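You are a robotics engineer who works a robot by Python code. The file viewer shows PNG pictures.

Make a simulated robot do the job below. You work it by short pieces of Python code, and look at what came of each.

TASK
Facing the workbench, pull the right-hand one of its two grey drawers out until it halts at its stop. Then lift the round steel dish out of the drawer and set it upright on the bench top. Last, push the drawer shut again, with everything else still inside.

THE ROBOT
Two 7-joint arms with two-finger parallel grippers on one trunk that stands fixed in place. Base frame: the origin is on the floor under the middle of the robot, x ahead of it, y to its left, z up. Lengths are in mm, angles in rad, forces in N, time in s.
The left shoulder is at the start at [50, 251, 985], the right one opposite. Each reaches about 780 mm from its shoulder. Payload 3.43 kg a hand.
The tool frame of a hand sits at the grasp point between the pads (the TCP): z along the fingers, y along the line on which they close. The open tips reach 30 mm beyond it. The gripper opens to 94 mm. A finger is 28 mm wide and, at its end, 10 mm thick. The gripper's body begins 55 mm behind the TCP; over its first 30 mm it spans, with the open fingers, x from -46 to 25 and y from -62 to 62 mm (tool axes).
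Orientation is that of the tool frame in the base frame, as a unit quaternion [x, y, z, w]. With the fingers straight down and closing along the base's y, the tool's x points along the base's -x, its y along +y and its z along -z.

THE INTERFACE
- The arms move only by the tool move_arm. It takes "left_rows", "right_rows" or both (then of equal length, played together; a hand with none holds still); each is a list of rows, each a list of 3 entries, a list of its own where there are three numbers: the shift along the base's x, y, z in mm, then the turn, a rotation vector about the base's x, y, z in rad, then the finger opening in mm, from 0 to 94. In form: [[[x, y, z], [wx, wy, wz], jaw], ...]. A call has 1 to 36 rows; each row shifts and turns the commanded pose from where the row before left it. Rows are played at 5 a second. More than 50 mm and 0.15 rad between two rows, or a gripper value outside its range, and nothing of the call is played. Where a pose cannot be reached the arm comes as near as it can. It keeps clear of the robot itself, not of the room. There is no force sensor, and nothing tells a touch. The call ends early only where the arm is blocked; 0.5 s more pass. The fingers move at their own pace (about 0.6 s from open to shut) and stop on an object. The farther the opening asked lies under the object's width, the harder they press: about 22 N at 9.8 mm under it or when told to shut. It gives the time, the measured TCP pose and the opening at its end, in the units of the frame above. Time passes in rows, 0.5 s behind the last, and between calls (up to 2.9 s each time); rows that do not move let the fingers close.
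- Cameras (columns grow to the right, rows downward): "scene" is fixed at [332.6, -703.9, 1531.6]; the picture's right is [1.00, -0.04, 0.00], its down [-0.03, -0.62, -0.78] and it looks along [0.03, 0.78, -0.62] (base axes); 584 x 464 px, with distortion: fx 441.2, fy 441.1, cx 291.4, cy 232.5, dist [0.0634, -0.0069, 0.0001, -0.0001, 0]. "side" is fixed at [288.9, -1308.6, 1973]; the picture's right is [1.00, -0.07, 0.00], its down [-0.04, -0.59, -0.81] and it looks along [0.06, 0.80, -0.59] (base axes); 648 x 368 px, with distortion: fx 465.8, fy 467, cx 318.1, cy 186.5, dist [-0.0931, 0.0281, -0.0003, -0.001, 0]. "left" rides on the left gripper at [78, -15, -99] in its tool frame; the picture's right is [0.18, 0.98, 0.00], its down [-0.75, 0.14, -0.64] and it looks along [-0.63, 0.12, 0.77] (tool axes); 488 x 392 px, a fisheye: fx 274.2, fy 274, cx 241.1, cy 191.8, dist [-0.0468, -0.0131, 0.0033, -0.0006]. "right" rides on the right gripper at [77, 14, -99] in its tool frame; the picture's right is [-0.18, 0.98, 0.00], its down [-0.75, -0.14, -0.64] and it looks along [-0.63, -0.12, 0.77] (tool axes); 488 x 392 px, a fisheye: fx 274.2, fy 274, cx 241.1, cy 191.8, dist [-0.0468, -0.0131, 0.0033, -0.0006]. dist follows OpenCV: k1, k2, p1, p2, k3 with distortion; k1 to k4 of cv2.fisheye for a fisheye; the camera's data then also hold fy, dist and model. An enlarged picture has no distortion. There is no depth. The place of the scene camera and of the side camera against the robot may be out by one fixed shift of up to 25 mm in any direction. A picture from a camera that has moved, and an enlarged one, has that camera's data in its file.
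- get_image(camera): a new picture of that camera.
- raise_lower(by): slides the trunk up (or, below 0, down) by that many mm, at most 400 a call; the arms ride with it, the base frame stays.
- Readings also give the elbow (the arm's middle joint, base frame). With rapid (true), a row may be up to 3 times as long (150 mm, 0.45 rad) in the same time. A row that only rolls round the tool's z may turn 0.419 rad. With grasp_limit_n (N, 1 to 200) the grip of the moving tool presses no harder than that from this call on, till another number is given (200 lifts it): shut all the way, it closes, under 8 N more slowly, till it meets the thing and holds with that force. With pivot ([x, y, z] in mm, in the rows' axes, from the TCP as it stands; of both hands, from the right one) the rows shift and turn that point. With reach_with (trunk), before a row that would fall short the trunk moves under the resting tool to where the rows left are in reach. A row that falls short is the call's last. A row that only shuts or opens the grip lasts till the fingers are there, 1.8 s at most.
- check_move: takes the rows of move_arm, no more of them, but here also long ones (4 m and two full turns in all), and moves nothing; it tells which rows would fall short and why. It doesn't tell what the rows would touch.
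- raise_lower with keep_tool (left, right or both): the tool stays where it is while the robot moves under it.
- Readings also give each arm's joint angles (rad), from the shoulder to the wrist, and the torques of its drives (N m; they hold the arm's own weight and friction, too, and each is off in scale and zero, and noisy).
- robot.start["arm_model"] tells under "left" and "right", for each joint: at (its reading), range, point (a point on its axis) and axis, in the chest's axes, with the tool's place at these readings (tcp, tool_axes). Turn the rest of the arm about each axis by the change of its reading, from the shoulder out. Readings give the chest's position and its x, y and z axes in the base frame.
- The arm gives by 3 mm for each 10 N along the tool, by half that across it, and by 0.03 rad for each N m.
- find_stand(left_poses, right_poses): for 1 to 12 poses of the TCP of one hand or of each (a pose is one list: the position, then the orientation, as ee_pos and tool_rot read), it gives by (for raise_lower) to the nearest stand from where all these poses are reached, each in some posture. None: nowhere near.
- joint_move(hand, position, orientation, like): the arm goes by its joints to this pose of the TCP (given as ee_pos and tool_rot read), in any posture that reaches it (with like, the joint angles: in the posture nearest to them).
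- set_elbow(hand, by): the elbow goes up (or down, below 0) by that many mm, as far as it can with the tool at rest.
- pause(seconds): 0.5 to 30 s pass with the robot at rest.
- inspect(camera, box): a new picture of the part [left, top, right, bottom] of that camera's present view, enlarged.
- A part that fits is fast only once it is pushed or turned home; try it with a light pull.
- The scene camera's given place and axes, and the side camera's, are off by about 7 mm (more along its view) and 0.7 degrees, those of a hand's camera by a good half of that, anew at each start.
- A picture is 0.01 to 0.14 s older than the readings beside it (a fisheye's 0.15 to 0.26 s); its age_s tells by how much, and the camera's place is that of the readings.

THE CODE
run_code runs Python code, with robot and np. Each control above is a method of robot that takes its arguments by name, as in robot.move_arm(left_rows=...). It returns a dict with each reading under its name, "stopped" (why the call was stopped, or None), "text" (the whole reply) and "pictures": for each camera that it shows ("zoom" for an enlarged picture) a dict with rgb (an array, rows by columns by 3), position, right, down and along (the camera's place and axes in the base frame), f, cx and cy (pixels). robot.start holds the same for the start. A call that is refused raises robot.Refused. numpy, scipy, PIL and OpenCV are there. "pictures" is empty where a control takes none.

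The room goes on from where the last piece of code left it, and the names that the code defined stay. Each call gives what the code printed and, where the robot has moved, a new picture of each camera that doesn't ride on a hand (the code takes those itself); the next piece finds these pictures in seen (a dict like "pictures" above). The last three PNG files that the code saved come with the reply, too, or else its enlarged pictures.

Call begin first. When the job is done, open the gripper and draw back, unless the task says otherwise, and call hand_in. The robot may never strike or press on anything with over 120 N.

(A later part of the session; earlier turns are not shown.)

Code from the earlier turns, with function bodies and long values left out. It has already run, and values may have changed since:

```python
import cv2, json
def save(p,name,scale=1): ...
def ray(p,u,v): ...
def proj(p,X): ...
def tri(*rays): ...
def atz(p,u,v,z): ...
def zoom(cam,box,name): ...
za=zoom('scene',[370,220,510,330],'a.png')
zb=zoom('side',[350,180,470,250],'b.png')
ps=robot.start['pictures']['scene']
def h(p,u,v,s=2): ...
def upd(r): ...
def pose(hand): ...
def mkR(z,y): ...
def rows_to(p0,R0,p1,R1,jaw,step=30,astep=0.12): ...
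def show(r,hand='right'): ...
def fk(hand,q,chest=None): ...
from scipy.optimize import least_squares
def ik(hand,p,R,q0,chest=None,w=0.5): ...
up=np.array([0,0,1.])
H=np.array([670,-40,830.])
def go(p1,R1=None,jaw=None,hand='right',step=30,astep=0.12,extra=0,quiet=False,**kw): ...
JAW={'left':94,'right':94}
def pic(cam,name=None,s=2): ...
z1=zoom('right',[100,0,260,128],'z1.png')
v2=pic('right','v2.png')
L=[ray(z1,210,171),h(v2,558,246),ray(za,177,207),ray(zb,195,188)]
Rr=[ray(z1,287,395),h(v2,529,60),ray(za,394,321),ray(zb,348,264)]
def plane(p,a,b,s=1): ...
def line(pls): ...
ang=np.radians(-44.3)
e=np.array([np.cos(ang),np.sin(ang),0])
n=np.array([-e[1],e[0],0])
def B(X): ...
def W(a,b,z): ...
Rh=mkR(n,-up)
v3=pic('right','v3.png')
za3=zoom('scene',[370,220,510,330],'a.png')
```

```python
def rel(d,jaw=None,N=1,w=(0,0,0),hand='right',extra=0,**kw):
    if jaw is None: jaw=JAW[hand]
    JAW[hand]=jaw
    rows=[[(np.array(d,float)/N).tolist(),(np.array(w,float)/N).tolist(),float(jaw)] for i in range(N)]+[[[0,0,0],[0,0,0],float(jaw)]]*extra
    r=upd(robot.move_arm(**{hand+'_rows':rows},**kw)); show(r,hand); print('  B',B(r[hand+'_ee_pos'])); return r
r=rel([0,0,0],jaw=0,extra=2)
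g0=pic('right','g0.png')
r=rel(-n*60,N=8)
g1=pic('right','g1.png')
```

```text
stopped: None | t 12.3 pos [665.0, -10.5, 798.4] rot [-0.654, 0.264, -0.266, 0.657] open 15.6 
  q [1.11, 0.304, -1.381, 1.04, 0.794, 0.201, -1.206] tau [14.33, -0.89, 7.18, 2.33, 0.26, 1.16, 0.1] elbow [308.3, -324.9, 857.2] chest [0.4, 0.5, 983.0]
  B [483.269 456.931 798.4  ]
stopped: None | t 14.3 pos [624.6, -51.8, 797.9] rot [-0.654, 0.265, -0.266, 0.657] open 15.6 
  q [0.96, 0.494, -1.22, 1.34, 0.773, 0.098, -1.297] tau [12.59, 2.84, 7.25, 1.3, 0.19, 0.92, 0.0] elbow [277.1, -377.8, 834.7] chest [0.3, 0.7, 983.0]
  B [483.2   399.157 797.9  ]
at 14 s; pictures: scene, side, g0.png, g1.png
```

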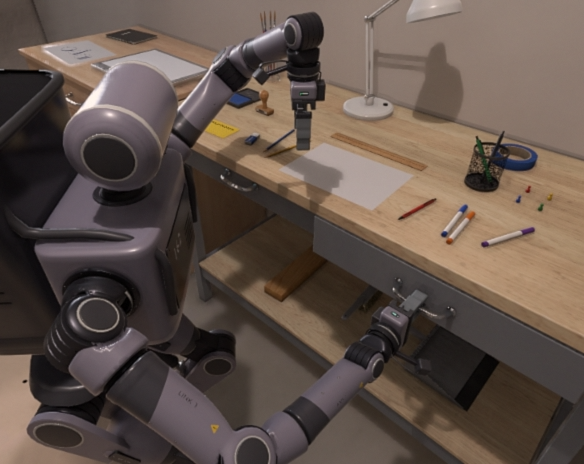

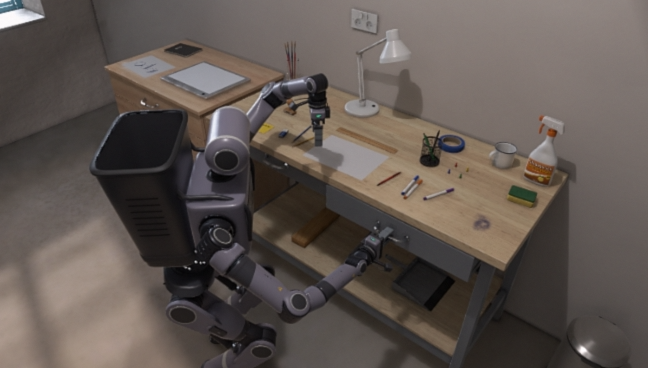

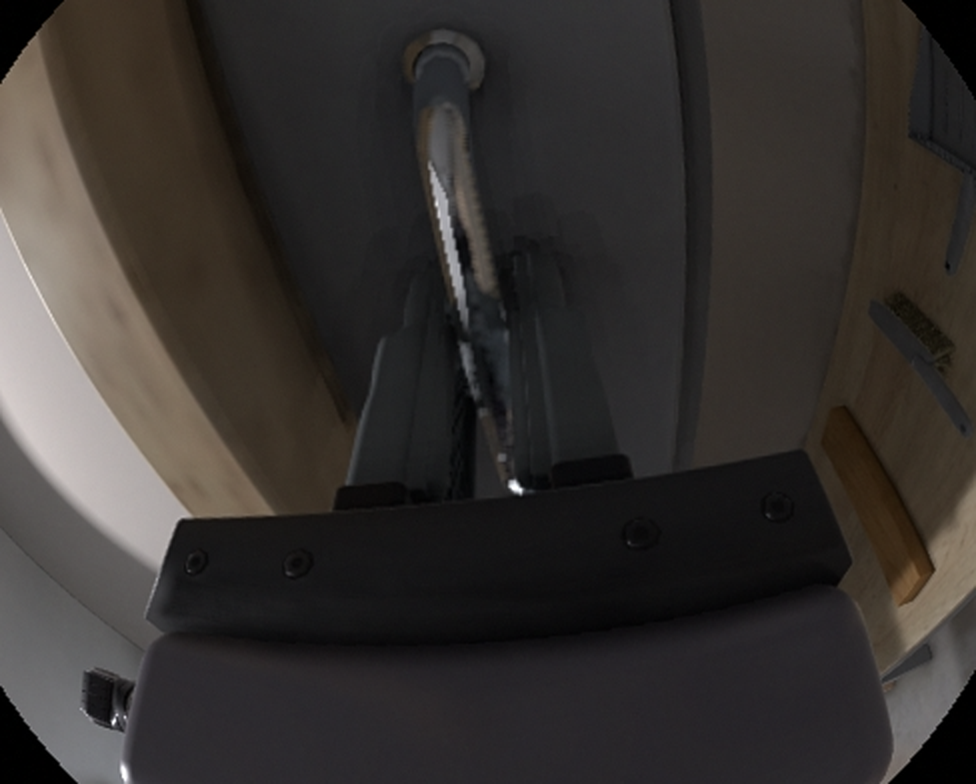

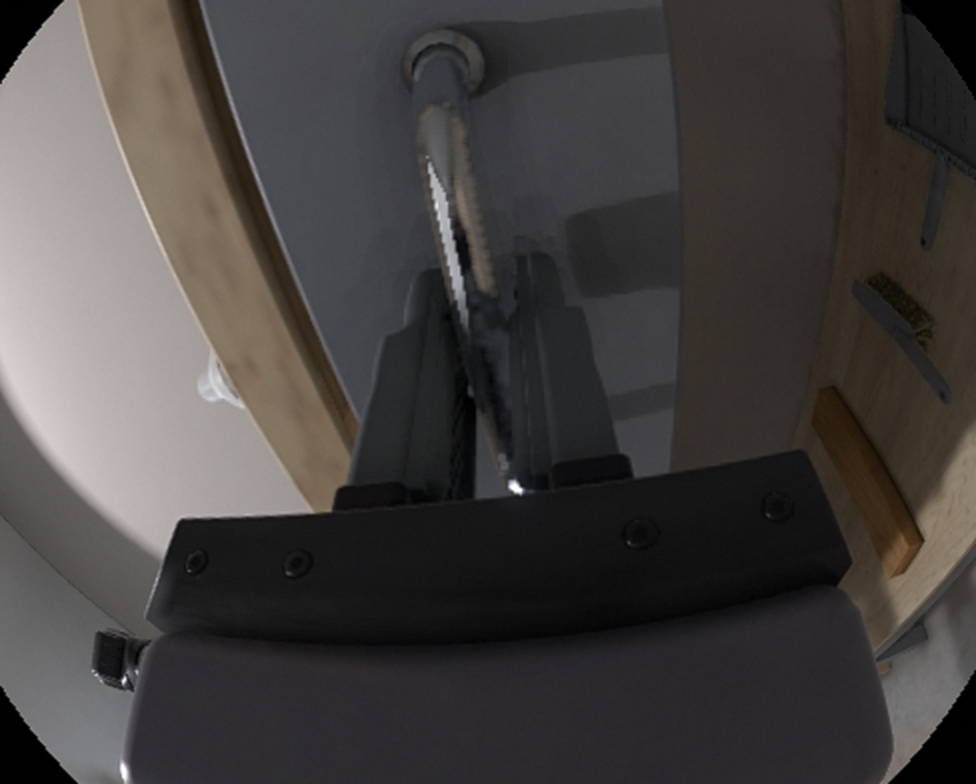

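```python
print(B(atz(seen['scene'],313,216,860)),B(atz(seen['scene'],313,251,745)))
bcmd=397.
for i in range(7):
    r=rel(-n*25,N=4); bcmd-=25
    b=B(r['right_ee_pos'])[1]; print('lag',b-bcmd)
    if b-bcmd>6 or r['stopped']: break
g2=pic('right','g2.png')
```

```text
[157.836 447.602 860.   ] [163.294 446.5   745.   ]
stopped: None | t 15.4 pos [607.4, -69.5, 798.2] rot [-0.654, 0.265, -0.266, 0.657] open 15.6 
  q [0.902, 0.571, -1.173, 1.447, 0.764, 0.075, -1.311] tau [11.54, 4.46, 8.16, 1.49, 0.19, 0.8, -0.04] elbow [256.7, -397.8, 828.2] chest [0.4, 1.0, 983.0]
  B [483.252 374.477 798.2  ]
lag 2.476799378383248
stopped: None | t 16.6 pos [591.0, -86.7, 799.3] rot [-0.654, 0.265, -0.265, 0.657] open 15.6 
  q [0.852, 0.639, -1.136, 1.534, 0.757, 0.066, -1.312] tau [12.7, 5.4, 9.43, 0.98, 0.19, 1.28, -0.02] elbow [243.9, -417.0, 825.8] chest [0.4, 0.9, 983.0]
  B [483.527 350.713 799.3  ]
lag 3.712873677610503
stopped: None | t 17.8 pos [571.8, -104.2, 798.7] rot [-0.654, 0.265, -0.264, 0.658] open 15.6 
  q [0.798, 0.714, -1.103, 1.623, 0.752, 0.066, -1.312] tau [10.45, 6.26, 8.83, 0.67, 0.17, 0.74, -0.08] elbow [226.4, -432.5, 827.9] chest [0.4, 1.0, 983.0]
  B [482.008 324.779 798.7  ]
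lag 2.7786773575198254
stopped: None | t 19.0 pos [553.6, -122.8, 797.9] rot [-0.654, 0.265, -0.265, 0.657] open 15.6 
  q [0.74, 0.792, -1.066, 1.707, 0.75, 0.07, -1.311] tau [10.29, 6.4, 9.35, 0.98, 0.19, 1.02, 0.04] elbow [205.0, -451.5, 824.7] chest [0.5, 0.8, 983.0]
  B [481.973 298.756 797.9  ]
lag 1.7556343157860397
stopped: None | t 20.1 pos [534.5, -140.1, 797.0] rot [-0.655, 0.265, -0.265, 0.656] open 15.6 
  q [0.684, 0.871, -1.035, 1.782, 0.75, 0.086, -1.307] tau [9.75, 5.91, 9.42, 1.14, 0.19, 0.89, -0.02] elbow [189.6, -466.5, 829.1] chest [0.3, 0.9, 983.0]
  B [480.386 273.034 797.   ]
lag 1.0344180709792568
stopped: None | t 21.2 pos [517.1, -158.7, 798.1] rot [-0.654, 0.265, -0.264, 0.658] open 15.6 
  q [0.637, 0.944, -1.016, 1.838, 0.752, 0.117, -1.299] tau [8.88, 8.0, 8.72, -0.99, 0.3, 0.46, -0.02] elbow [170.1, -482.5, 835.5] chest [0.1, 1.0, 983.1]
  B [480.923 247.57  798.1  ]
lag 0.5701072575902799
stopped: None | t 22.3 pos [499.4, -176.3, 798.1] rot [-0.653, 0.263, -0.264, 0.659] open 15.6 
  q [0.581, 1.026, -0.991, 1.895, 0.756, 0.157, -1.293] tau [8.32, 8.37, 9.28, -1.57, 0.43, 0.42, -0.1] elbow [153.6, -498.0, 846.3] chest [0.1, 1.0, 983.0]
  B [480.548 222.612 798.1  ]
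lag 0.6119645922756547
at 22 s; pictures: scene, side, g2.png
```

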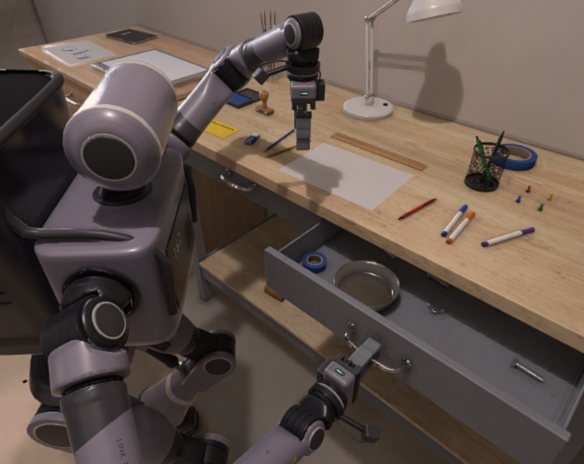

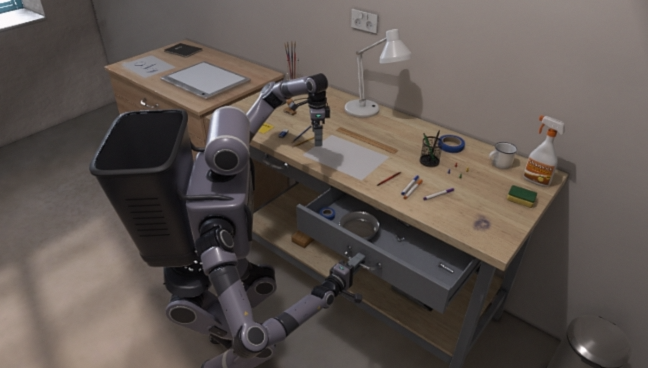

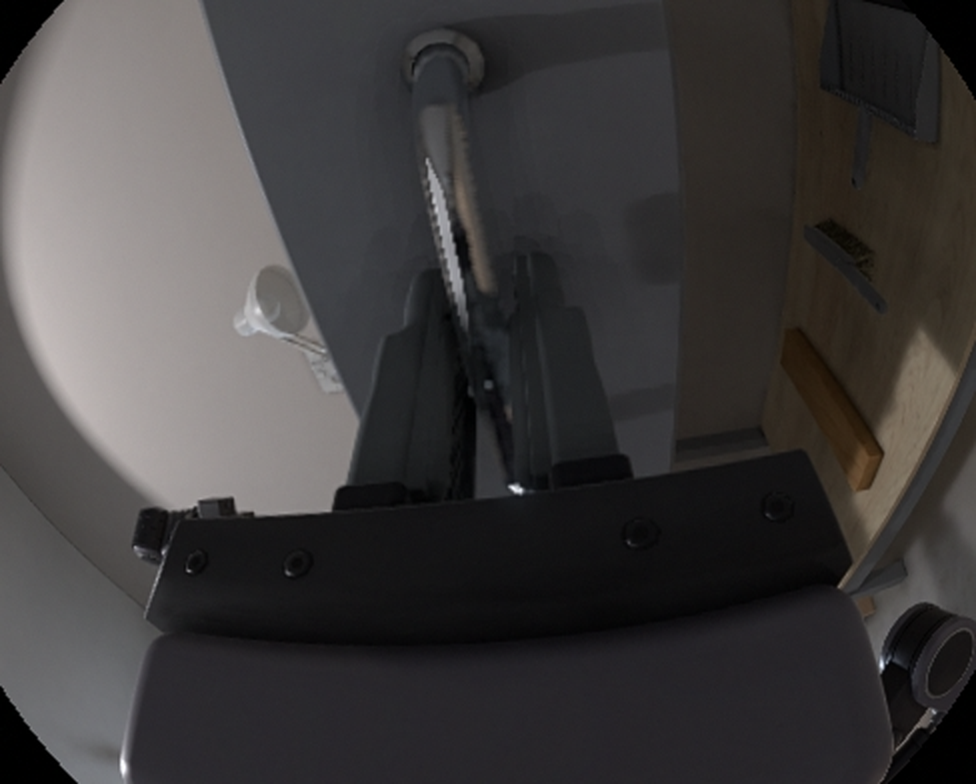

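```python
def slip(p):
    a=cv2.cvtColor(g2['rgb'],cv2.COLOR_RGB2GRAY)[10:55,196:248]; b=cv2.cvtColor(p['rgb'],cv2.COLOR_RGB2GRAY)[0:80,180:264]
    m=cv2.matchTemplate(b,a,cv2.TM_CCOEFF_NORMED); _,mx,_,loc=cv2.minMaxLoc(m); return loc[0]-16,loc[1]-10,round(mx,2)
r=rel(-e*2.5,N=1)
for i in range(8):
    r=rel(-n*12-e*0.13,N=2); bcmd-=12
    b=B(r['right_ee_pos'])[1]; g3=pic('right'); s=slip(g3); print('lag',b-bcmd,s)
    if b-bcmd>6 or r['stopped'] or abs(s[1])>1 or s[2]<.85: break
save(g3,'g3.png',2)
```

```text
stopped: None | t 22.6 pos [499.2, -176.4, 798.1] rot [-0.653, 0.263, -0.265, 0.658] open 15.6 
  q [0.576, 1.025, -0.986, 1.897, 0.757, 0.154, -1.297] tau [7.89, 7.19, 8.77, 0.05, 0.38, 0.7, -0.05] elbow [151.6, -494.6, 846.0] chest [0.3, 0.9, 983.0]
  B [480.474 222.401 798.1  ]
stopped: None | t 23.4 pos [491.8, -184.1, 797.7] rot [-0.654, 0.265, -0.265, 0.657] open 15.6 
  q [0.545, 1.063, -0.969, 1.923, 0.763, 0.173, -1.297] tau [8.67, 8.28, 8.9, 0.48, 0.42, 0.98, -0.05] elbow [141.4, -500.0, 854.0] chest [0.4, 1.0, 983.0]
  B [480.556 211.722 797.7  ]
lag 1.721605100110935 (0, 0, 0.98)
stopped: None | t 24.1 pos [484.0, -193.0, 798.3] rot [-0.654, 0.265, -0.265, 0.657] open 15.6 
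  q [0.515, 1.098, -0.953, 1.944, 0.766, 0.192, -1.299] tau [7.37, 8.32, 8.32, 0.77, 0.42, 0.75, -0.05] elbow [135.4, -508.5, 858.6] chest [0.4, 0.9, 983.0]
  B [481.189 199.904 798.3  ]
lag 1.904300543785837 (0, 0, 0.98)
stopped: None | t 24.8 pos [473.5, -203.0, 799.0] rot [-0.654, 0.265, -0.265, 0.657] open 15.6 
  q [0.476, 1.141, -0.934, 1.97, 0.775, 0.22, -1.302] tau [6.48, 7.6, 7.63, 1.31, 0.35, 0.77, -0.02] elbow [121.9, -515.6, 865.0] chest [0.5, 0.8, 983.0]
  B [480.659 185.414 799.   ]
lag -0.5859872902771031 (0, 0, 0.97)
stopped: None | t 25.5 pos [465.7, -210.2, 799.2] rot [-0.653, 0.265, -0.266, 0.658] open 15.6 
  q [0.469, 1.189, -0.955, 1.988, 0.827, 0.26, -1.342] tau [6.59, 8.99, 7.31, 0.85, 0.35, 0.92, -0.04] elbow [116.5, -521.6, 881.1] chest [0.2, -0.6, 984.6]
  B [480.105 174.813 799.2  ]
lag 0.8133858006941637 (0, 0, 0.96)
stopped: None | t 26.2 pos [458.9, -217.7, 799.0] rot [-0.653, 0.265, -0.266, 0.658] open 15.6 
  q [0.443, 1.225, -0.948, 2.005, 0.833, 0.29, -1.342] tau [6.29, 8.07, 6.8, 0.67, 0.35, 0.66, -0.03] elbow [109.3, -523.2, 885.7] chest [0.1, -0.7, 984.7]
  B [480.476 164.696 799.   ]
lag 2.6964663569852974 (0, 0, 0.95)
stopped: None | t 26.9 pos [449.3, -226.9, 799.8] rot [-0.653, 0.265, -0.266, 0.658] open 15.6 
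  q [0.414, 1.269, -0.941, 2.021, 0.841, 0.325, -1.344] tau [7.3, 8.6, 7.04, 0.06, 0.39, 0.9, 0.03] elbow [102.8, -530.6, 891.2] chest [0.1, -0.6, 984.6]
  B [480.031 151.407 799.8  ]
lag 1.4073064667732638 (0, 0, 0.93)
stopped: None | t 27.7 pos [440.8, -235.6, 799.0] rot [-0.653, 0.265, -0.266, 0.658] open 15.6 
  q [0.384, 1.314, -0.937, 2.039, 0.852, 0.363, -1.347] tau [6.43, 9.84, 8.44, 0.37, 0.56, 1.26, -0.01] elbow [94.4, -535.7, 904.9] chest [0.3, -0.6, 984.6]
  B [480.024 139.244 799.   ]
lag 1.244249757387223 (0, 0, 0.91)
stopped: None | t 28.3 pos [431.6, -244.1, 798.0] rot [-0.653, 0.265, -0.266, 0.658] open 15.6 
  q [0.354, 1.358, -0.934, 2.053, 0.864, 0.405, -1.353] tau [4.99, 9.31, 6.55, 1.11, 0.36, 0.82, -0.07] elbow [87.2, -538.9, 915.5] chest [0.2, -0.7, 984.7]
  B [479.376 126.735 798.   ]
lag 0.7354408949402114 (0, 0, 0.89)
at 28 s; pictures: scene, side, g3.png
```

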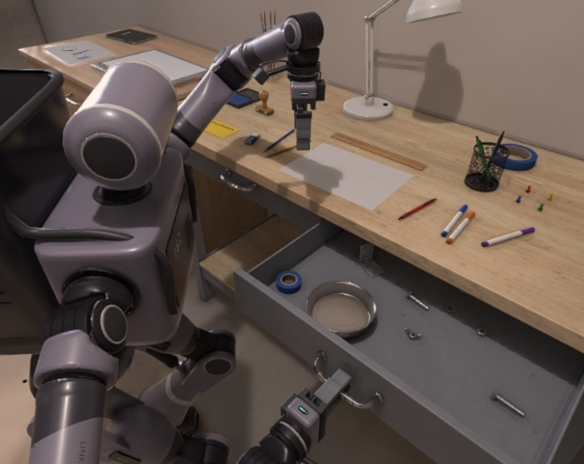

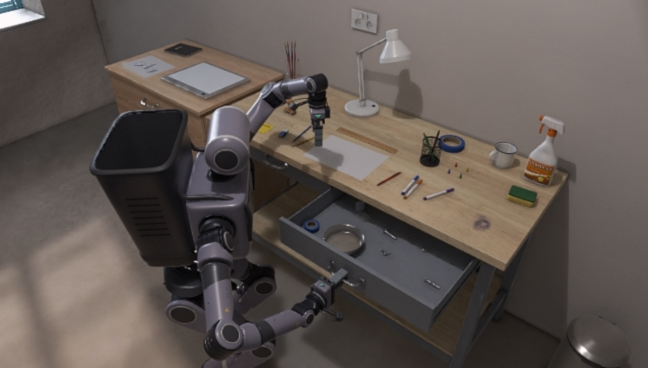

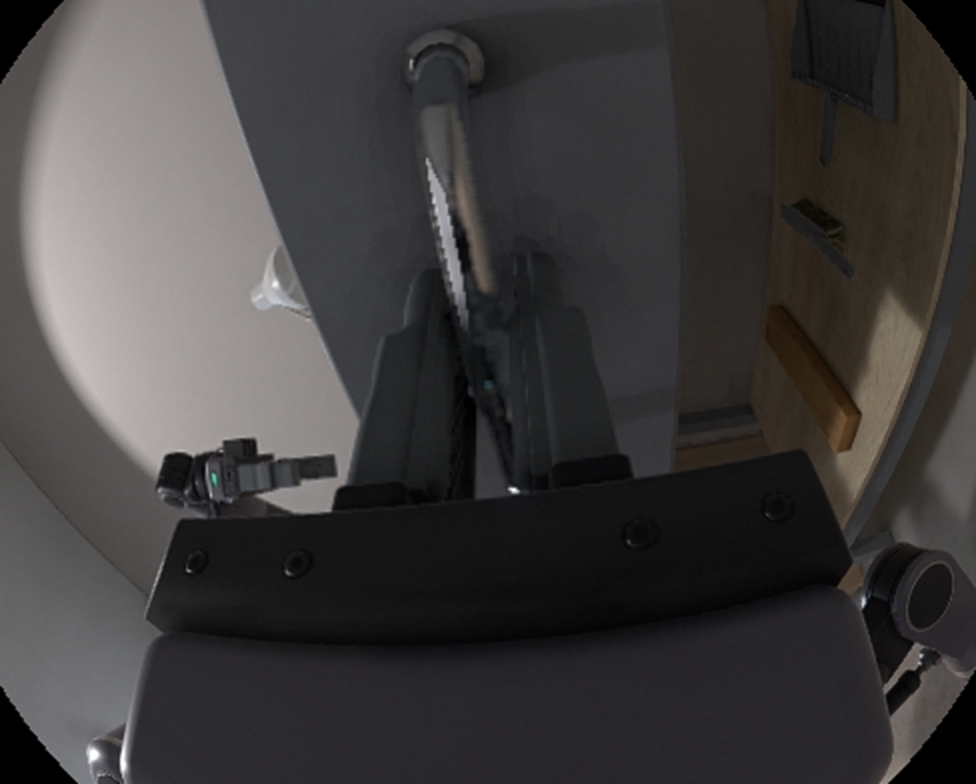

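```python
g2=g3
for i in range(7):
    r=rel(-n*10-e*0.11,N=2); bcmd-=10
    b=B(r['right_ee_pos'])[1]; g3=pic('right'); s=slip(g3); print('lag',b-bcmd,s)
    if b-bcmd>6 or r['stopped'] or abs(s[1])>1 or s[2]<.8: break
save(g3,'g3.png',2)
z=zoom('scene',[130,190,330,370],'a.png')
```

```text
stopped: None | t 29.1 pos [425.5, -250.9, 798.2] rot [-0.653, 0.265, -0.266, 0.658] open 15.6 
  q [0.333, 1.391, -0.934, 2.061, 0.873, 0.438, -1.358] tau [5.08, 9.13, 6.28, 0.43, 0.46, 0.7, -0.1] elbow [82.6, -542.5, 922.5] chest [0.2, -0.7, 984.6]
  B [479.76  117.608 798.2  ]
lag 1.6083970646256347 (0, 0, 0.99)
stopped: None | t 29.8 pos [419.3, -257.4, 798.7] rot [-0.653, 0.265, -0.266, 0.658] open 15.6 
  q [0.314, 1.426, -0.939, 2.068, 0.878, 0.475, -1.358] tau [5.39, 10.43, 7.17, -0.08, 0.74, 0.78, -0.09] elbow [77.6, -541.2, 932.2] chest [0.2, -0.6, 984.6]
  B [479.862 108.626 798.7  ]
lag 2.6262195258791365 (0, 0, 0.99)
stopped: None | t 30.4 pos [412.2, -263.8, 798.6] rot [-0.653, 0.264, -0.266, 0.658] open 15.6 
  q [0.297, 1.461, -0.944, 2.075, 0.885, 0.513, -1.361] tau [5.98, 11.2, 7.22, -1.49, 0.93, 1.01, 0.0] elbow [74.1, -543.6, 938.6] chest [0.1, -0.5, 984.6]
  B [479.25   99.087 798.6  ]
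lag 3.0870375036150506 (0, 0, 0.98)
stopped: None | t 31.2 pos [402.9, -271.5, 798.9] rot [-0.653, 0.265, -0.266, 0.658] open 15.6 
  q [0.276, 1.499, -0.953, 2.082, 0.895, 0.557, -1.367] tau [4.74, 10.37, 6.11, -0.16, 0.7, 0.7, -0.07] elbow [71.8, -547.9, 949.7] chest [0.2, -0.7, 984.6]
  B [477.972  87.081 798.9  ]
lag 1.0809412995879484 (0, 0, 0.98)
stopped: None | t 32.0 pos [398.8, -277.7, 799.0] rot [-0.653, 0.265, -0.266, 0.658] open 15.6 
  q [0.26, 1.532, -0.963, 2.087, 0.902, 0.595, -1.372] tau [4.53, 10.38, 5.89, -0.35, 0.62, 0.95, -0.07] elbow [68.6, -548.0, 961.4] chest [0.2, -0.7, 984.6]
  B [479.368  79.78  799.   ]
lag 3.780143680357696 (0, 0, 0.97)
stopped: None | t 32.8 pos [389.3, -286.6, 798.4] rot [-0.653, 0.265, -0.266, 0.658] open 15.6 
  q [0.244, 1.571, -0.976, 2.093, 0.908, 0.639, -1.374] tau [5.66, 10.38, 7.04, -0.46, 0.85, 1.24, -0.03] elbow [66.3, -548.4, 971.5] chest [0.2, -0.7, 984.6]
  B [478.785  66.776 798.4  ]
lag 0.7755331387998865 (0, 0, 0.96)
stopped: None | t 33.4 pos [385.0, -292.7, 798.7] rot [-0.653, 0.264, -0.266, 0.658] open 15.6 
  q [0.23, 1.602, -0.99, 2.093, 0.909, 0.679, -1.374] tau [4.87, 10.82, 6.08, -1.69, 1.03, 0.86, 0.04] elbow [62.6, -548.0, 980.5] chest [0.1, -0.5, 984.7]
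  B [479.968  59.407 798.7  ]
lag 3.4066217358537685 (0, 0, 0.95)
a.png (462, 584, 3)
at 33 s; pictures: scene, side, g3.png, a.png
```

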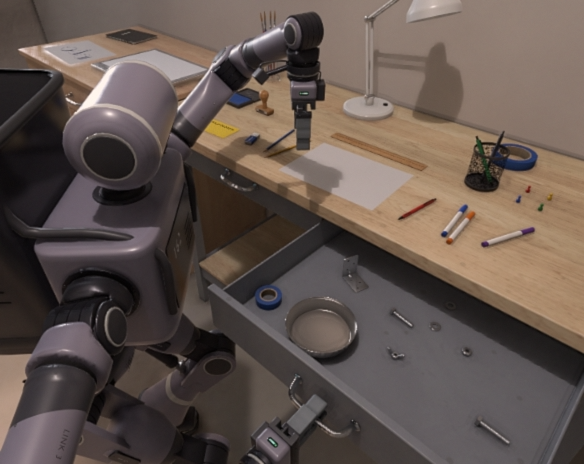

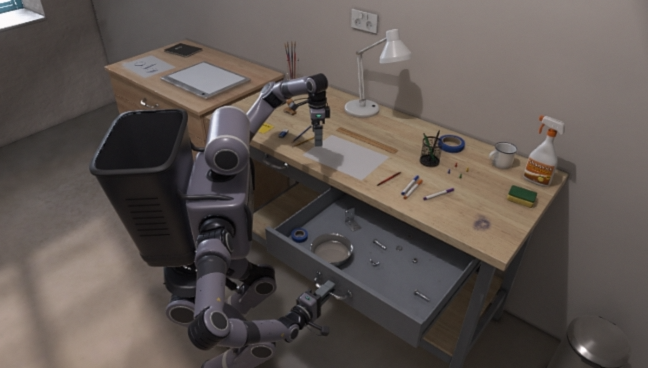

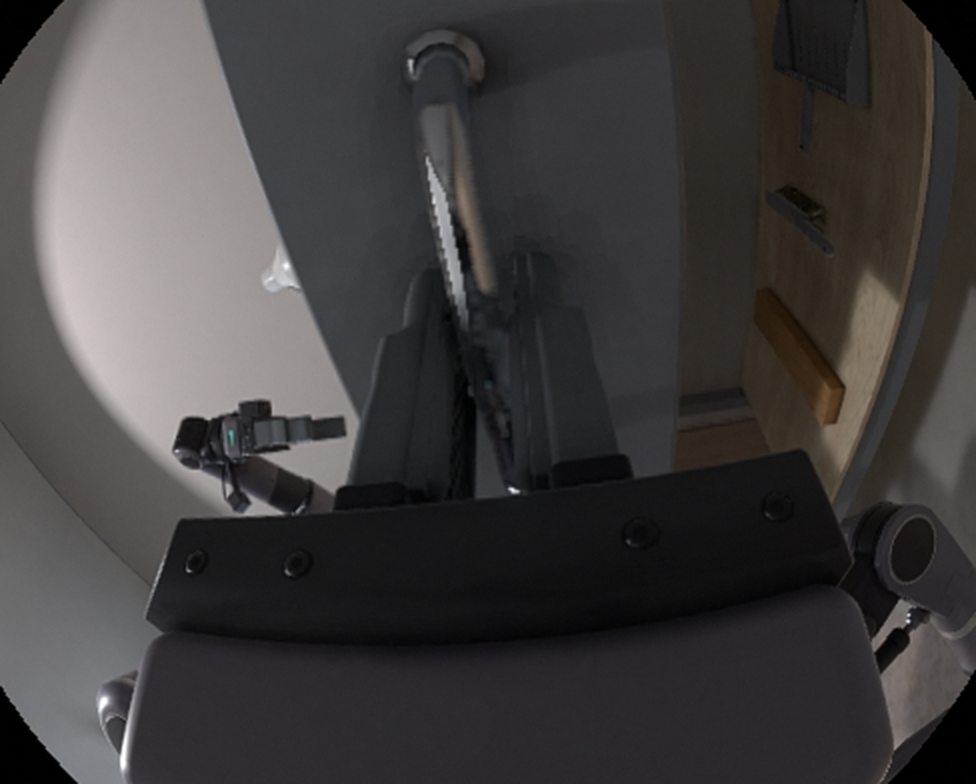

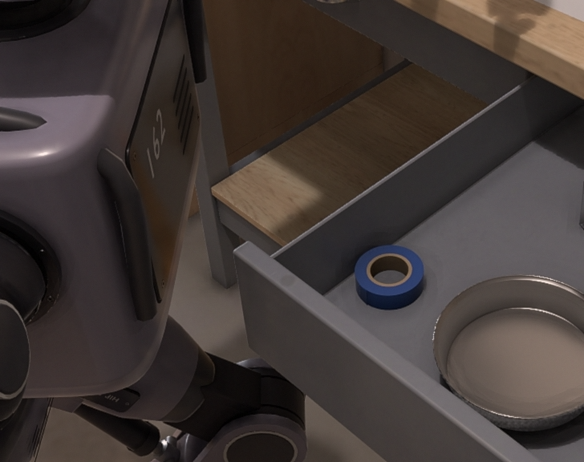

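```python
def aty(p,u,v,y):
    o,d=ray(p,u,v); return o+d*(y-o[1])/d[1]
print('corner',atz(z,235,250,858),B(atz(z,235,250,858)))
print('label',aty(z,157,140,0),'panel edges',aty(z,160,303,-80),aty(z,198,125,80),aty(z,128,150,-80))
print('rail',aty(z,155,315,-110),aty(z,203,80,110))
zs=zoom('side',[200,180,340,300],'b.png')
save(pic('left'),'l.png',2)
```

```text
corner [183.672 -32.967 858.   ] [154.477 104.685 858.   ]
label [129.154   0.    950.592] panel edges [128.08  -80.    848.282] [144.302  80.    900.427] [ 130.51   -80.    1008.124]
rail [ 132.043 -110.     867.871] [148.412 110.    927.231]
b.png (372, 648, 3)
at 33 s; pictures: b.png, l.png
```

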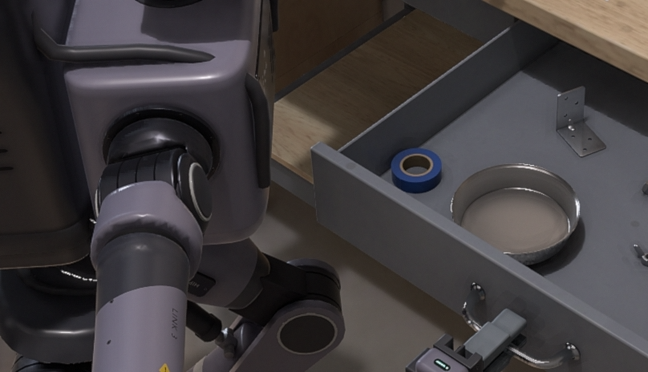

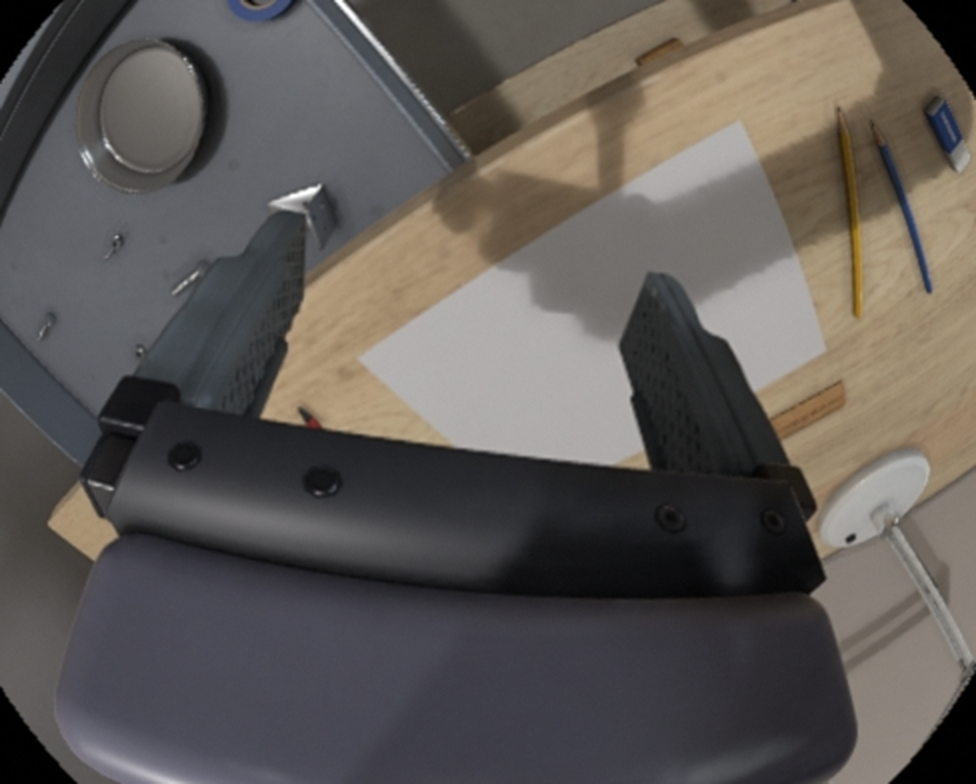

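```python
g2=g3
for i in range(5):
    r=rel(-n*8-e*0.09,N=2); bcmd-=8
    b=B(r['right_ee_pos'])[1]; g3=pic('right'); s=slip(g3); print('lag',b-bcmd,s)
    if b-bcmd>7 or r['stopped'] or abs(s[1])>1 or s[2]<.8: break
save(g3,'g3.png',2)
z=zoom('scene',[130,190,330,370],'a.png')
```

```text
stopped: None | t 34.2 pos [378.3, -298.3, 798.0] rot [-0.653, 0.264, -0.266, 0.658] open 15.6 
  q [0.222, 1.627, -1.004, 2.094, 0.911, 0.712, -1.374] tau [5.3, 11.82, 6.52, -1.73, 1.34, 1.4, 0.0] elbow [59.5, -550.9, 986.4] chest [0.2, -0.6, 984.6]
  B [479.084  50.719 798.   ]
lag 2.719360014725112 (0, 0, 0.99)
stopped: None | t 35.0 pos [372.3, -303.8, 798.8] rot [-0.654, 0.265, -0.266, 0.657] open 15.6 
  q [0.209, 1.655, -1.018, 2.096, 0.911, 0.749, -1.377] tau [5.01, 10.88, 6.64, -0.6, 1.0, 1.29, 0.02] elbow [56.3, -549.5, 994.8] chest [0.2, -0.7, 984.6]
  B [478.631  42.593 798.8  ]
lag 2.5925582667685276 (0, 0, 0.99)
stopped: None | t 35.9 pos [367.4, -309.2, 797.5] rot [0.656, -0.267, 0.265, -0.655] open 11.5 
  q [0.202, 1.679, -1.03, 2.1, 0.916, 0.771, -1.377] tau [2.74, 10.96, 4.22, 0.06, 0.29, 1.2, -0.08] elbow [57.1, -547.2, 1000.5] chest [0.6, -0.5, 984.7]
  B [478.896  35.306 797.5  ]
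lag 3.305582606156392 (1, 0, 0.91)
stopped: None | t 36.6 pos [363.9, -310.6, 798.3] rot [-0.653, 0.265, -0.267, 0.658] open 11.6 
  q [0.197, 1.684, -1.038, 2.096, 0.918, 0.798, -1.386] tau [3.01, 14.17, 3.48, -0.55, 0.29, 1.61, 0.07] elbow [58.2, -547.6, 1000.5] chest [1.3, -0.2, 984.2]
  B [477.368  31.859 798.3  ]
lag 7.859159279962618 (3, -1, 0.88)
a.png (462, 584, 3)
at 37 s; pictures: scene, side, g3.png, a.png
```

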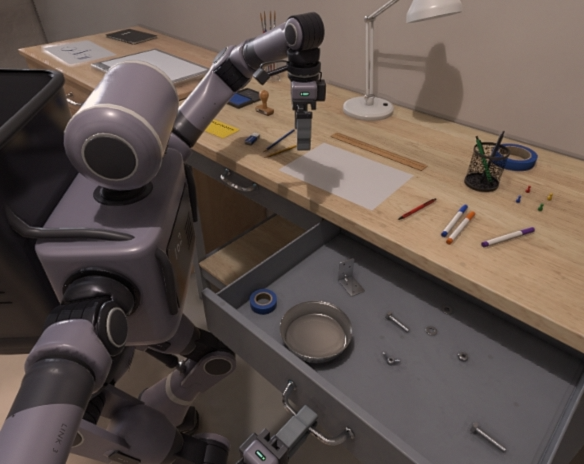

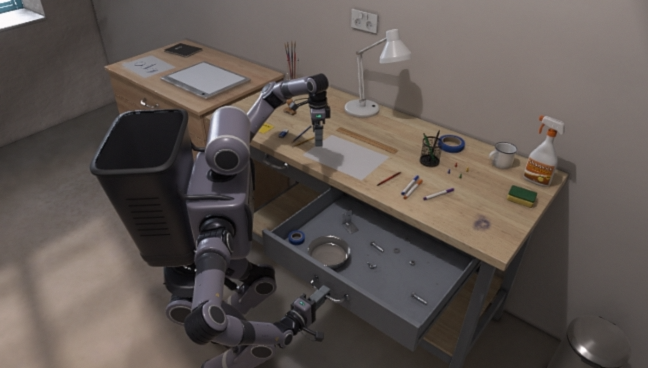

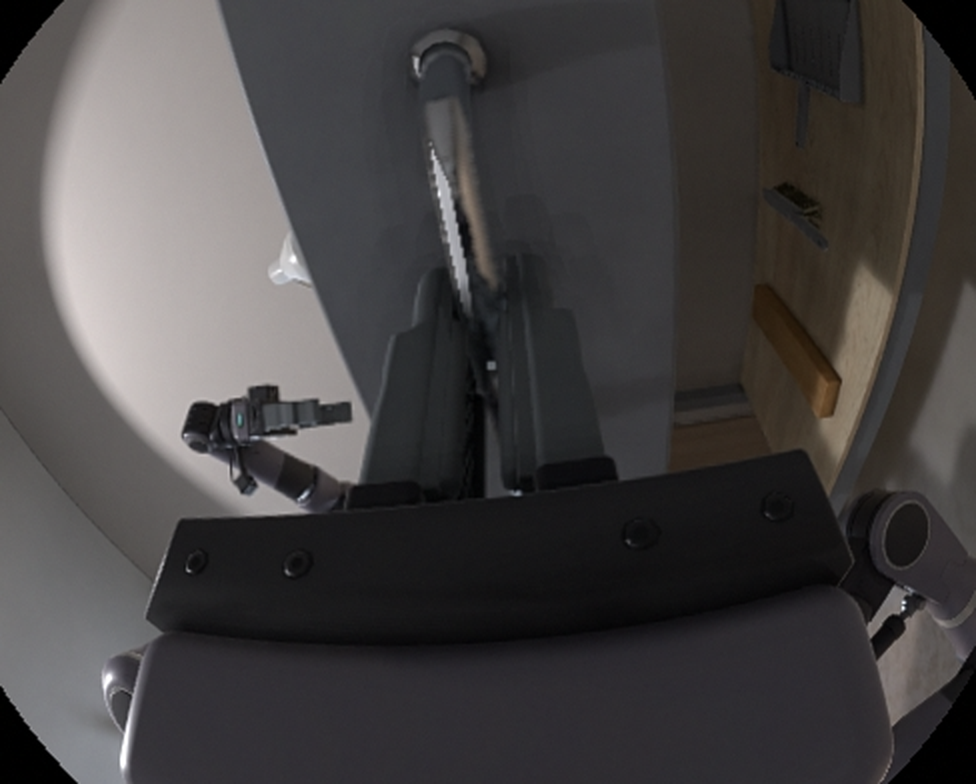

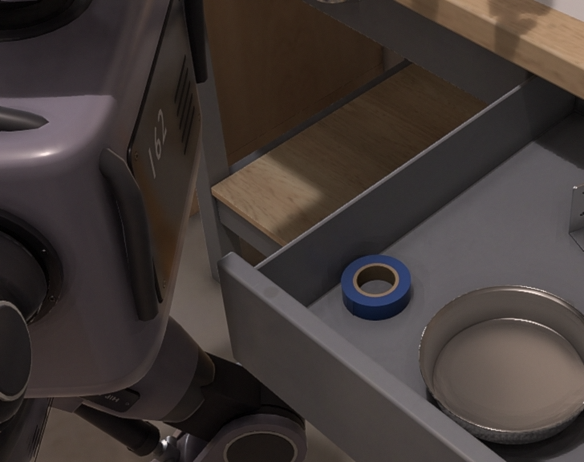

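```python
print('corner',B(atz(z,219,261,858)),atz(z,219,261,858))
r=rel(-n*4,N=2)
z2=zoom('scene',[130,190,330,370],'a.png')
def shift(a,b,box):
    l,t,rr,bb=box
    A=cv2.cvtColor(a['rgb'],cv2.COLOR_RGB2GRAY)[t:bb,l:rr].astype(np.float32);Bq=cv2.cvtColor(b['rgb'],cv2.COLOR_RGB2GRAY)[t:bb,l:rr].astype(np.float32)
    return cv2.phaseCorrelate(A,Bq,cv2.createHanningWindow(A.shape[::-1],cv2.CV_32F))
print(shift(z,z2,(300,230,560,450)))
r=rel([0,0,0],jaw=50,extra=2)
r=rel(-n*45,N=3)
z3=zoom('scene',[130,190,330,370],'b.png')
print(shift(z,z3,(300,230,560,450)))
g4=pic('right','g4.png')
```

```text
corner [154.503  87.871 858.   ] [171.947 -45.019 858.   ]
stopped: None | t 37.4 pos [363.2, -314.3, 798.7] rot [-0.654, 0.266, -0.266, 0.657] open 11.6 
  q [0.194, 1.698, -1.045, 2.096, 0.916, 0.812, -1.384] tau [2.48, 13.96, 3.03, -1.13, 0.26, 1.95, 0.03] elbow [55.3, -550.3, 1008.5] chest [1.1, -0.3, 984.2]
  B [479.452  28.722 798.7  ]
a.png (462, 584, 3)
((0.0016793815712787818, 0.4951695501416964), 0.9624518141883881)
stopped: None | t 38.6 pos [357.0, -320.5, 797.2] rot [-0.654, 0.266, -0.266, 0.657] open 50.3 
  q [0.185, 1.716, -1.059, 2.089, 0.911, 0.843, -1.379] tau [4.6, 8.75, 5.92, 1.27, 0.35, 1.15, 0.06] elbow [55.4, -547.2, 1010.3] chest [-0.0, -0.1, 983.9]
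  B [479.344  19.955 797.2  ]
stopped: None | t 39.6 pos [325.7, -354.2, 795.4] rot [-0.654, 0.266, -0.266, 0.656] open 50.3 
  q [0.143, 1.817, -1.155, 2.058, 0.89, 1.028, -1.375] tau [3.6, 9.55, 5.13, 0.48, 0.24, 1.16, 0.07] elbow [50.8, -544.1, 1036.4] chest [-0.0, -0.1, 983.9]
  B [480.48  -26.025 795.4  ]
b.png (462, 584, 3)
((0.0024006885087146657, 0.48962699946160626), 0.970397706082819)
at 40 s; pictures: scene, side, a.png, b.png, g4.png
```

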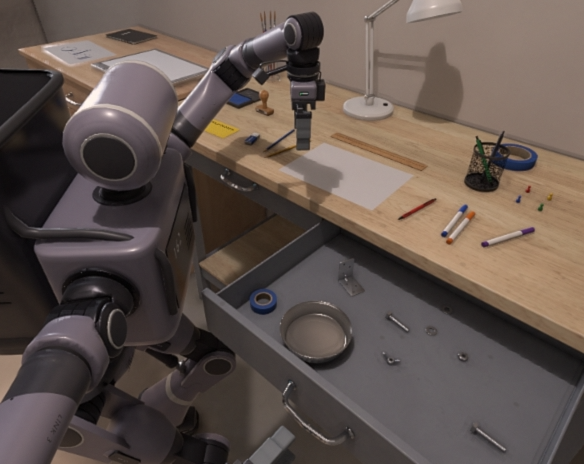

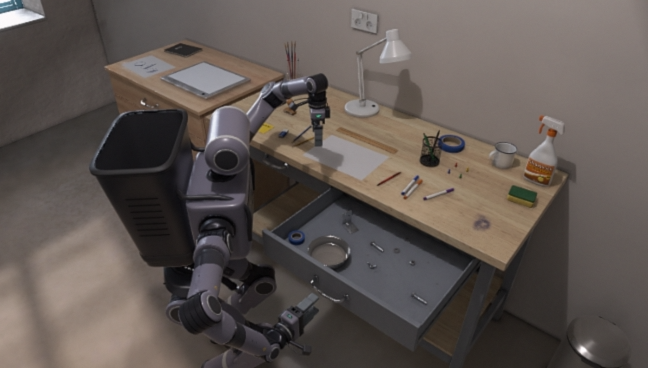

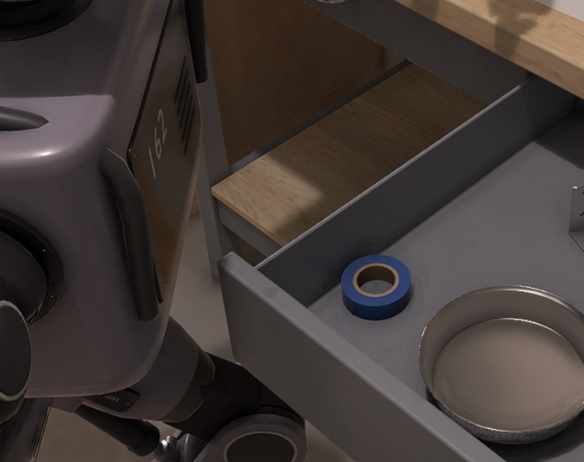

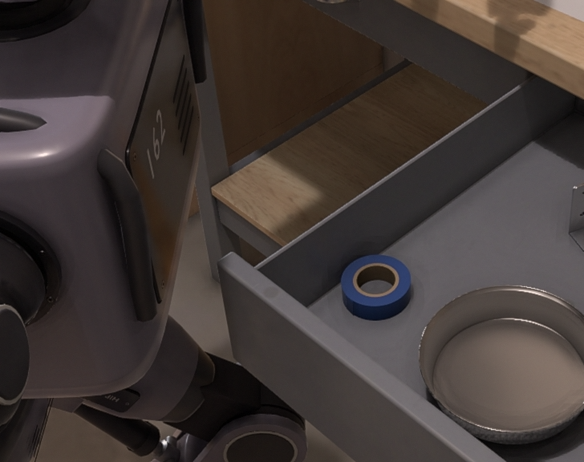

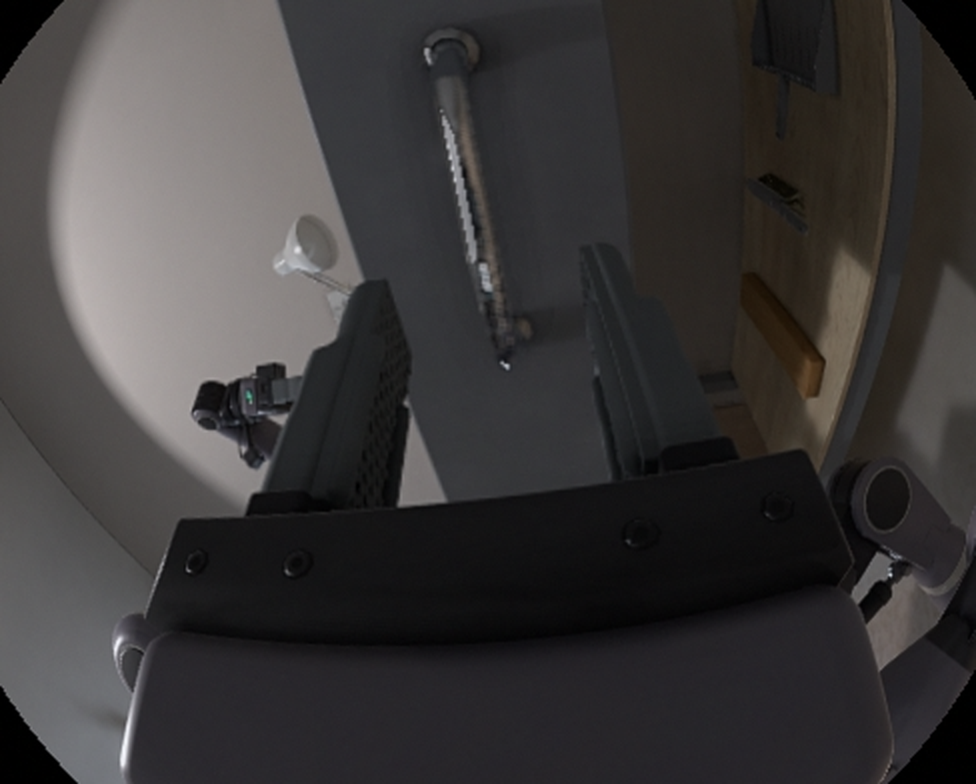

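```python
d1=zoom('scene',[260,285,370,375],'a.png')
d2=zoom('side',[290,225,370,280],'b.png')
d3=zoom('left',[10,0,130,110],'c.png')
```

```text
a.png (462, 584, 3)
b.png (372, 648, 3)
c.png (488, 488, 3)
at 40 s; pictures: a.png, b.png, c.png
```

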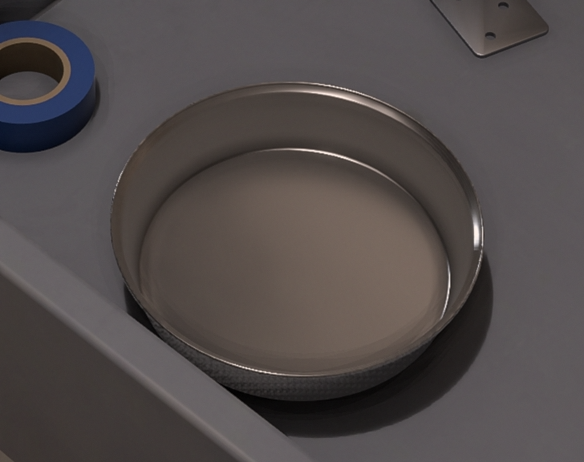

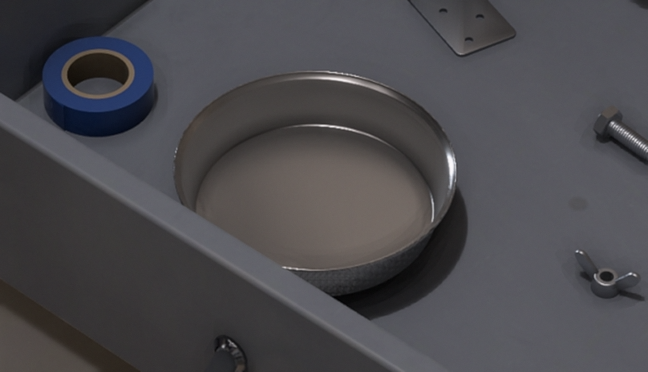

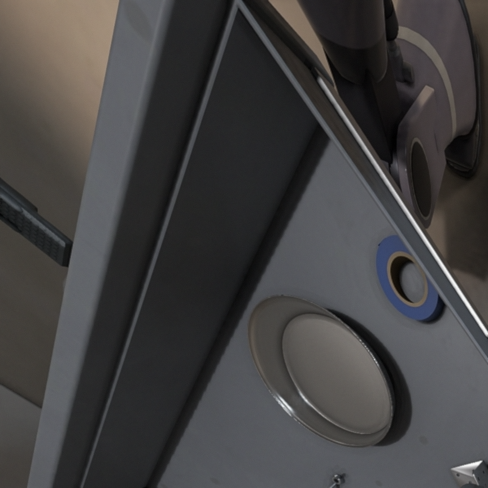

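```python
rim={'d1':[(111,220),(125,168),(170,118),(230,90),(300,82),(370,95),(430,130),(470,180),(484,235),(470,290),(430,337),(370,367),(300,376),(230,365),(170,333),(125,280)],
'd2':[(174,165),(190,125),(240,88),(315,71),(390,87),(440,125),(457,170),(440,220),(390,257),(320,270)],
'd3':[(248,330),(256,304),(280,295),(320,306),(365,346),(394,400),(388,432),(360,447),(320,435),(280,402),(256,365)]}
flo={'d1':[(141,265),(160,210),(215,165),(295,149),(370,165),(425,210),(450,275)],
'd2':[(198,200),(230,152),(315,125),(390,147),(433,205)],
'd3':[(283,345),(292,320),(313,314),(355,338),(388,395),(370,434),(335,423),(298,388)]}
def fitc(obs,x0):
    def f(x):
        o=[]
        for p,pts in obs:
            for u,v in pts: o.append(np.linalg.norm(atz(p,u,v,x[2])[:2]-x[:2])-x[3])
        return np.array(o)
    s=least_squares(f,x0); return s.x,np.std(s.fun)
P={'d1':d1,'d2':d2,'d3':d3}
for nm,D in (('rim',rim),('floor',flo)):
    for ks in (('d1','d3'),('d2','d3'),('d1','d2','d3')):
        x,sd=fitc([(P[k],D[k]) for k in ks],[390,-80,790,70]); print(nm,ks,x,sd,B(x[:3]))
# drawer front top edge
print([B(atz(d1,u,v,858)) for u,v in [(0,222),(345,461),(0,268),(268,461)]])
```

```text
rim ('d1', 'd3') [405.697 -95.488 790.152  75.756] 3.7398460540845355 [357.045 215.005 790.152]
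rim ('d2', 'd3') [408.88  -95.505 790.011  76.474] 6.879280432302018 [359.334 217.216 790.011]
rim ('d1', 'd2', 'd3') [409.212 -95.339 790.201  76.454] 5.194051131053516 [359.456 217.566 790.201]
floor ('d1', 'd3') [405.086 -96.632 764.836  61.814] 4.1649222412432625 [357.406 213.76  764.836]
floor ('d2', 'd3') [408.008 -96.751 764.442  62.254] 7.055693659307421 [359.581 215.716 764.442]
floor ('d1', 'd2', 'd3') [408.754 -96.782 764.071  62.838] 5.765955007880847 [360.136 216.214 764.071]
[array([311.685,  98.309, 858.   ]), array([471.342, 104.234, 858.   ]), array([326.866,  83.29 , 858.   ]), array([451.974,  86.818, 858.   ])]
at 40 s; pictures: none, as the robot has not moved
```

```python
def ortho(p,z,a0,a1,b0,b1,s=1.,grid=100):
    A,Bb=np.meshgrid(np.arange(a0,a1,1/s),np.arange(b1,b0,-1/s))
    X=A.reshape(-1,1)*e+Bb.reshape(-1,1)*n+z*up
    uv=proj(p,X).reshape(A.shape+(2,)).astype(np.float32)
    im=cv2.remap(p['rgb'],uv[...,0],uv[...,1],cv2.INTER_CUBIC).copy()
    for a in range(int(np.ceil(a0/grid))*grid,a1,grid):
        for b in range(int(np.ceil(b0/grid))*grid,b1,grid):
            q=(int((a-a0)*s),int((b1-b)*s)); cv2.drawMarker(im,q,(255,0,0),cv2.MARKER_CROSS,7,1)
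        cv2.putText(im,str(a),(int((a-a0)*s),12),0,.4,(255,255,0),1)
    for b in range(int(np.ceil(b0/grid))*grid,b1,grid): cv2.putText(im,str(b),(0,int((b1-b)*s)),0,.4,(255,255,0),1)
    return im
zz=zoom('scene',[160,60,584,340],'a.png')
im=ortho(pic('scene'),900,-400,900,400,1100,0.9)
for sh in ([50,251,0],[50,-251,0]):
    c=B(sh); cv2.circle(im,(int((c[0]+400)*.9),int((1100-c[1])*.9)),int(580*.9),(0,255,0),1)
save(im,'b.png')
save(ortho(pic('side'),900,-400,900,400,1100,0.9),'c.png')
for k in P:
    for zr in (790,):
        q=np.array([atz(P[k],u,v,zr)[:2] for u,v in rim[k]])
        s=least_squares(lambda x:np.linalg.norm(q-x[:2],axis=1)-x[2],[400,-90,70]); print(k,s.x,np.std(s.fun))
print({a:b for a,b in d3.items() if a!='rgb'})
```

```text
a.png (462, 584, 3)
d1 [409.658 -94.965  76.52 ] 0.2298623716773884
d2 [418.923 -92.558  75.93 ] 0.45685392782917045
d3 [399.519 -96.038  73.94 ] 1.2480936264419253
{'position': array([ 315.9,  198.6, 1192.3]), 'right': array([-0.184,  0.983, -0.001]), 'down': array([0.754, 0.142, 0.641]), 'along': array([ 0.631,  0.117, -0.767]), 'f': 269.2, 'cx': 577.0, 'cy': 577.0, 'age_s': 0.216}
at 40 s; pictures: a.png, b.png, c.png
```

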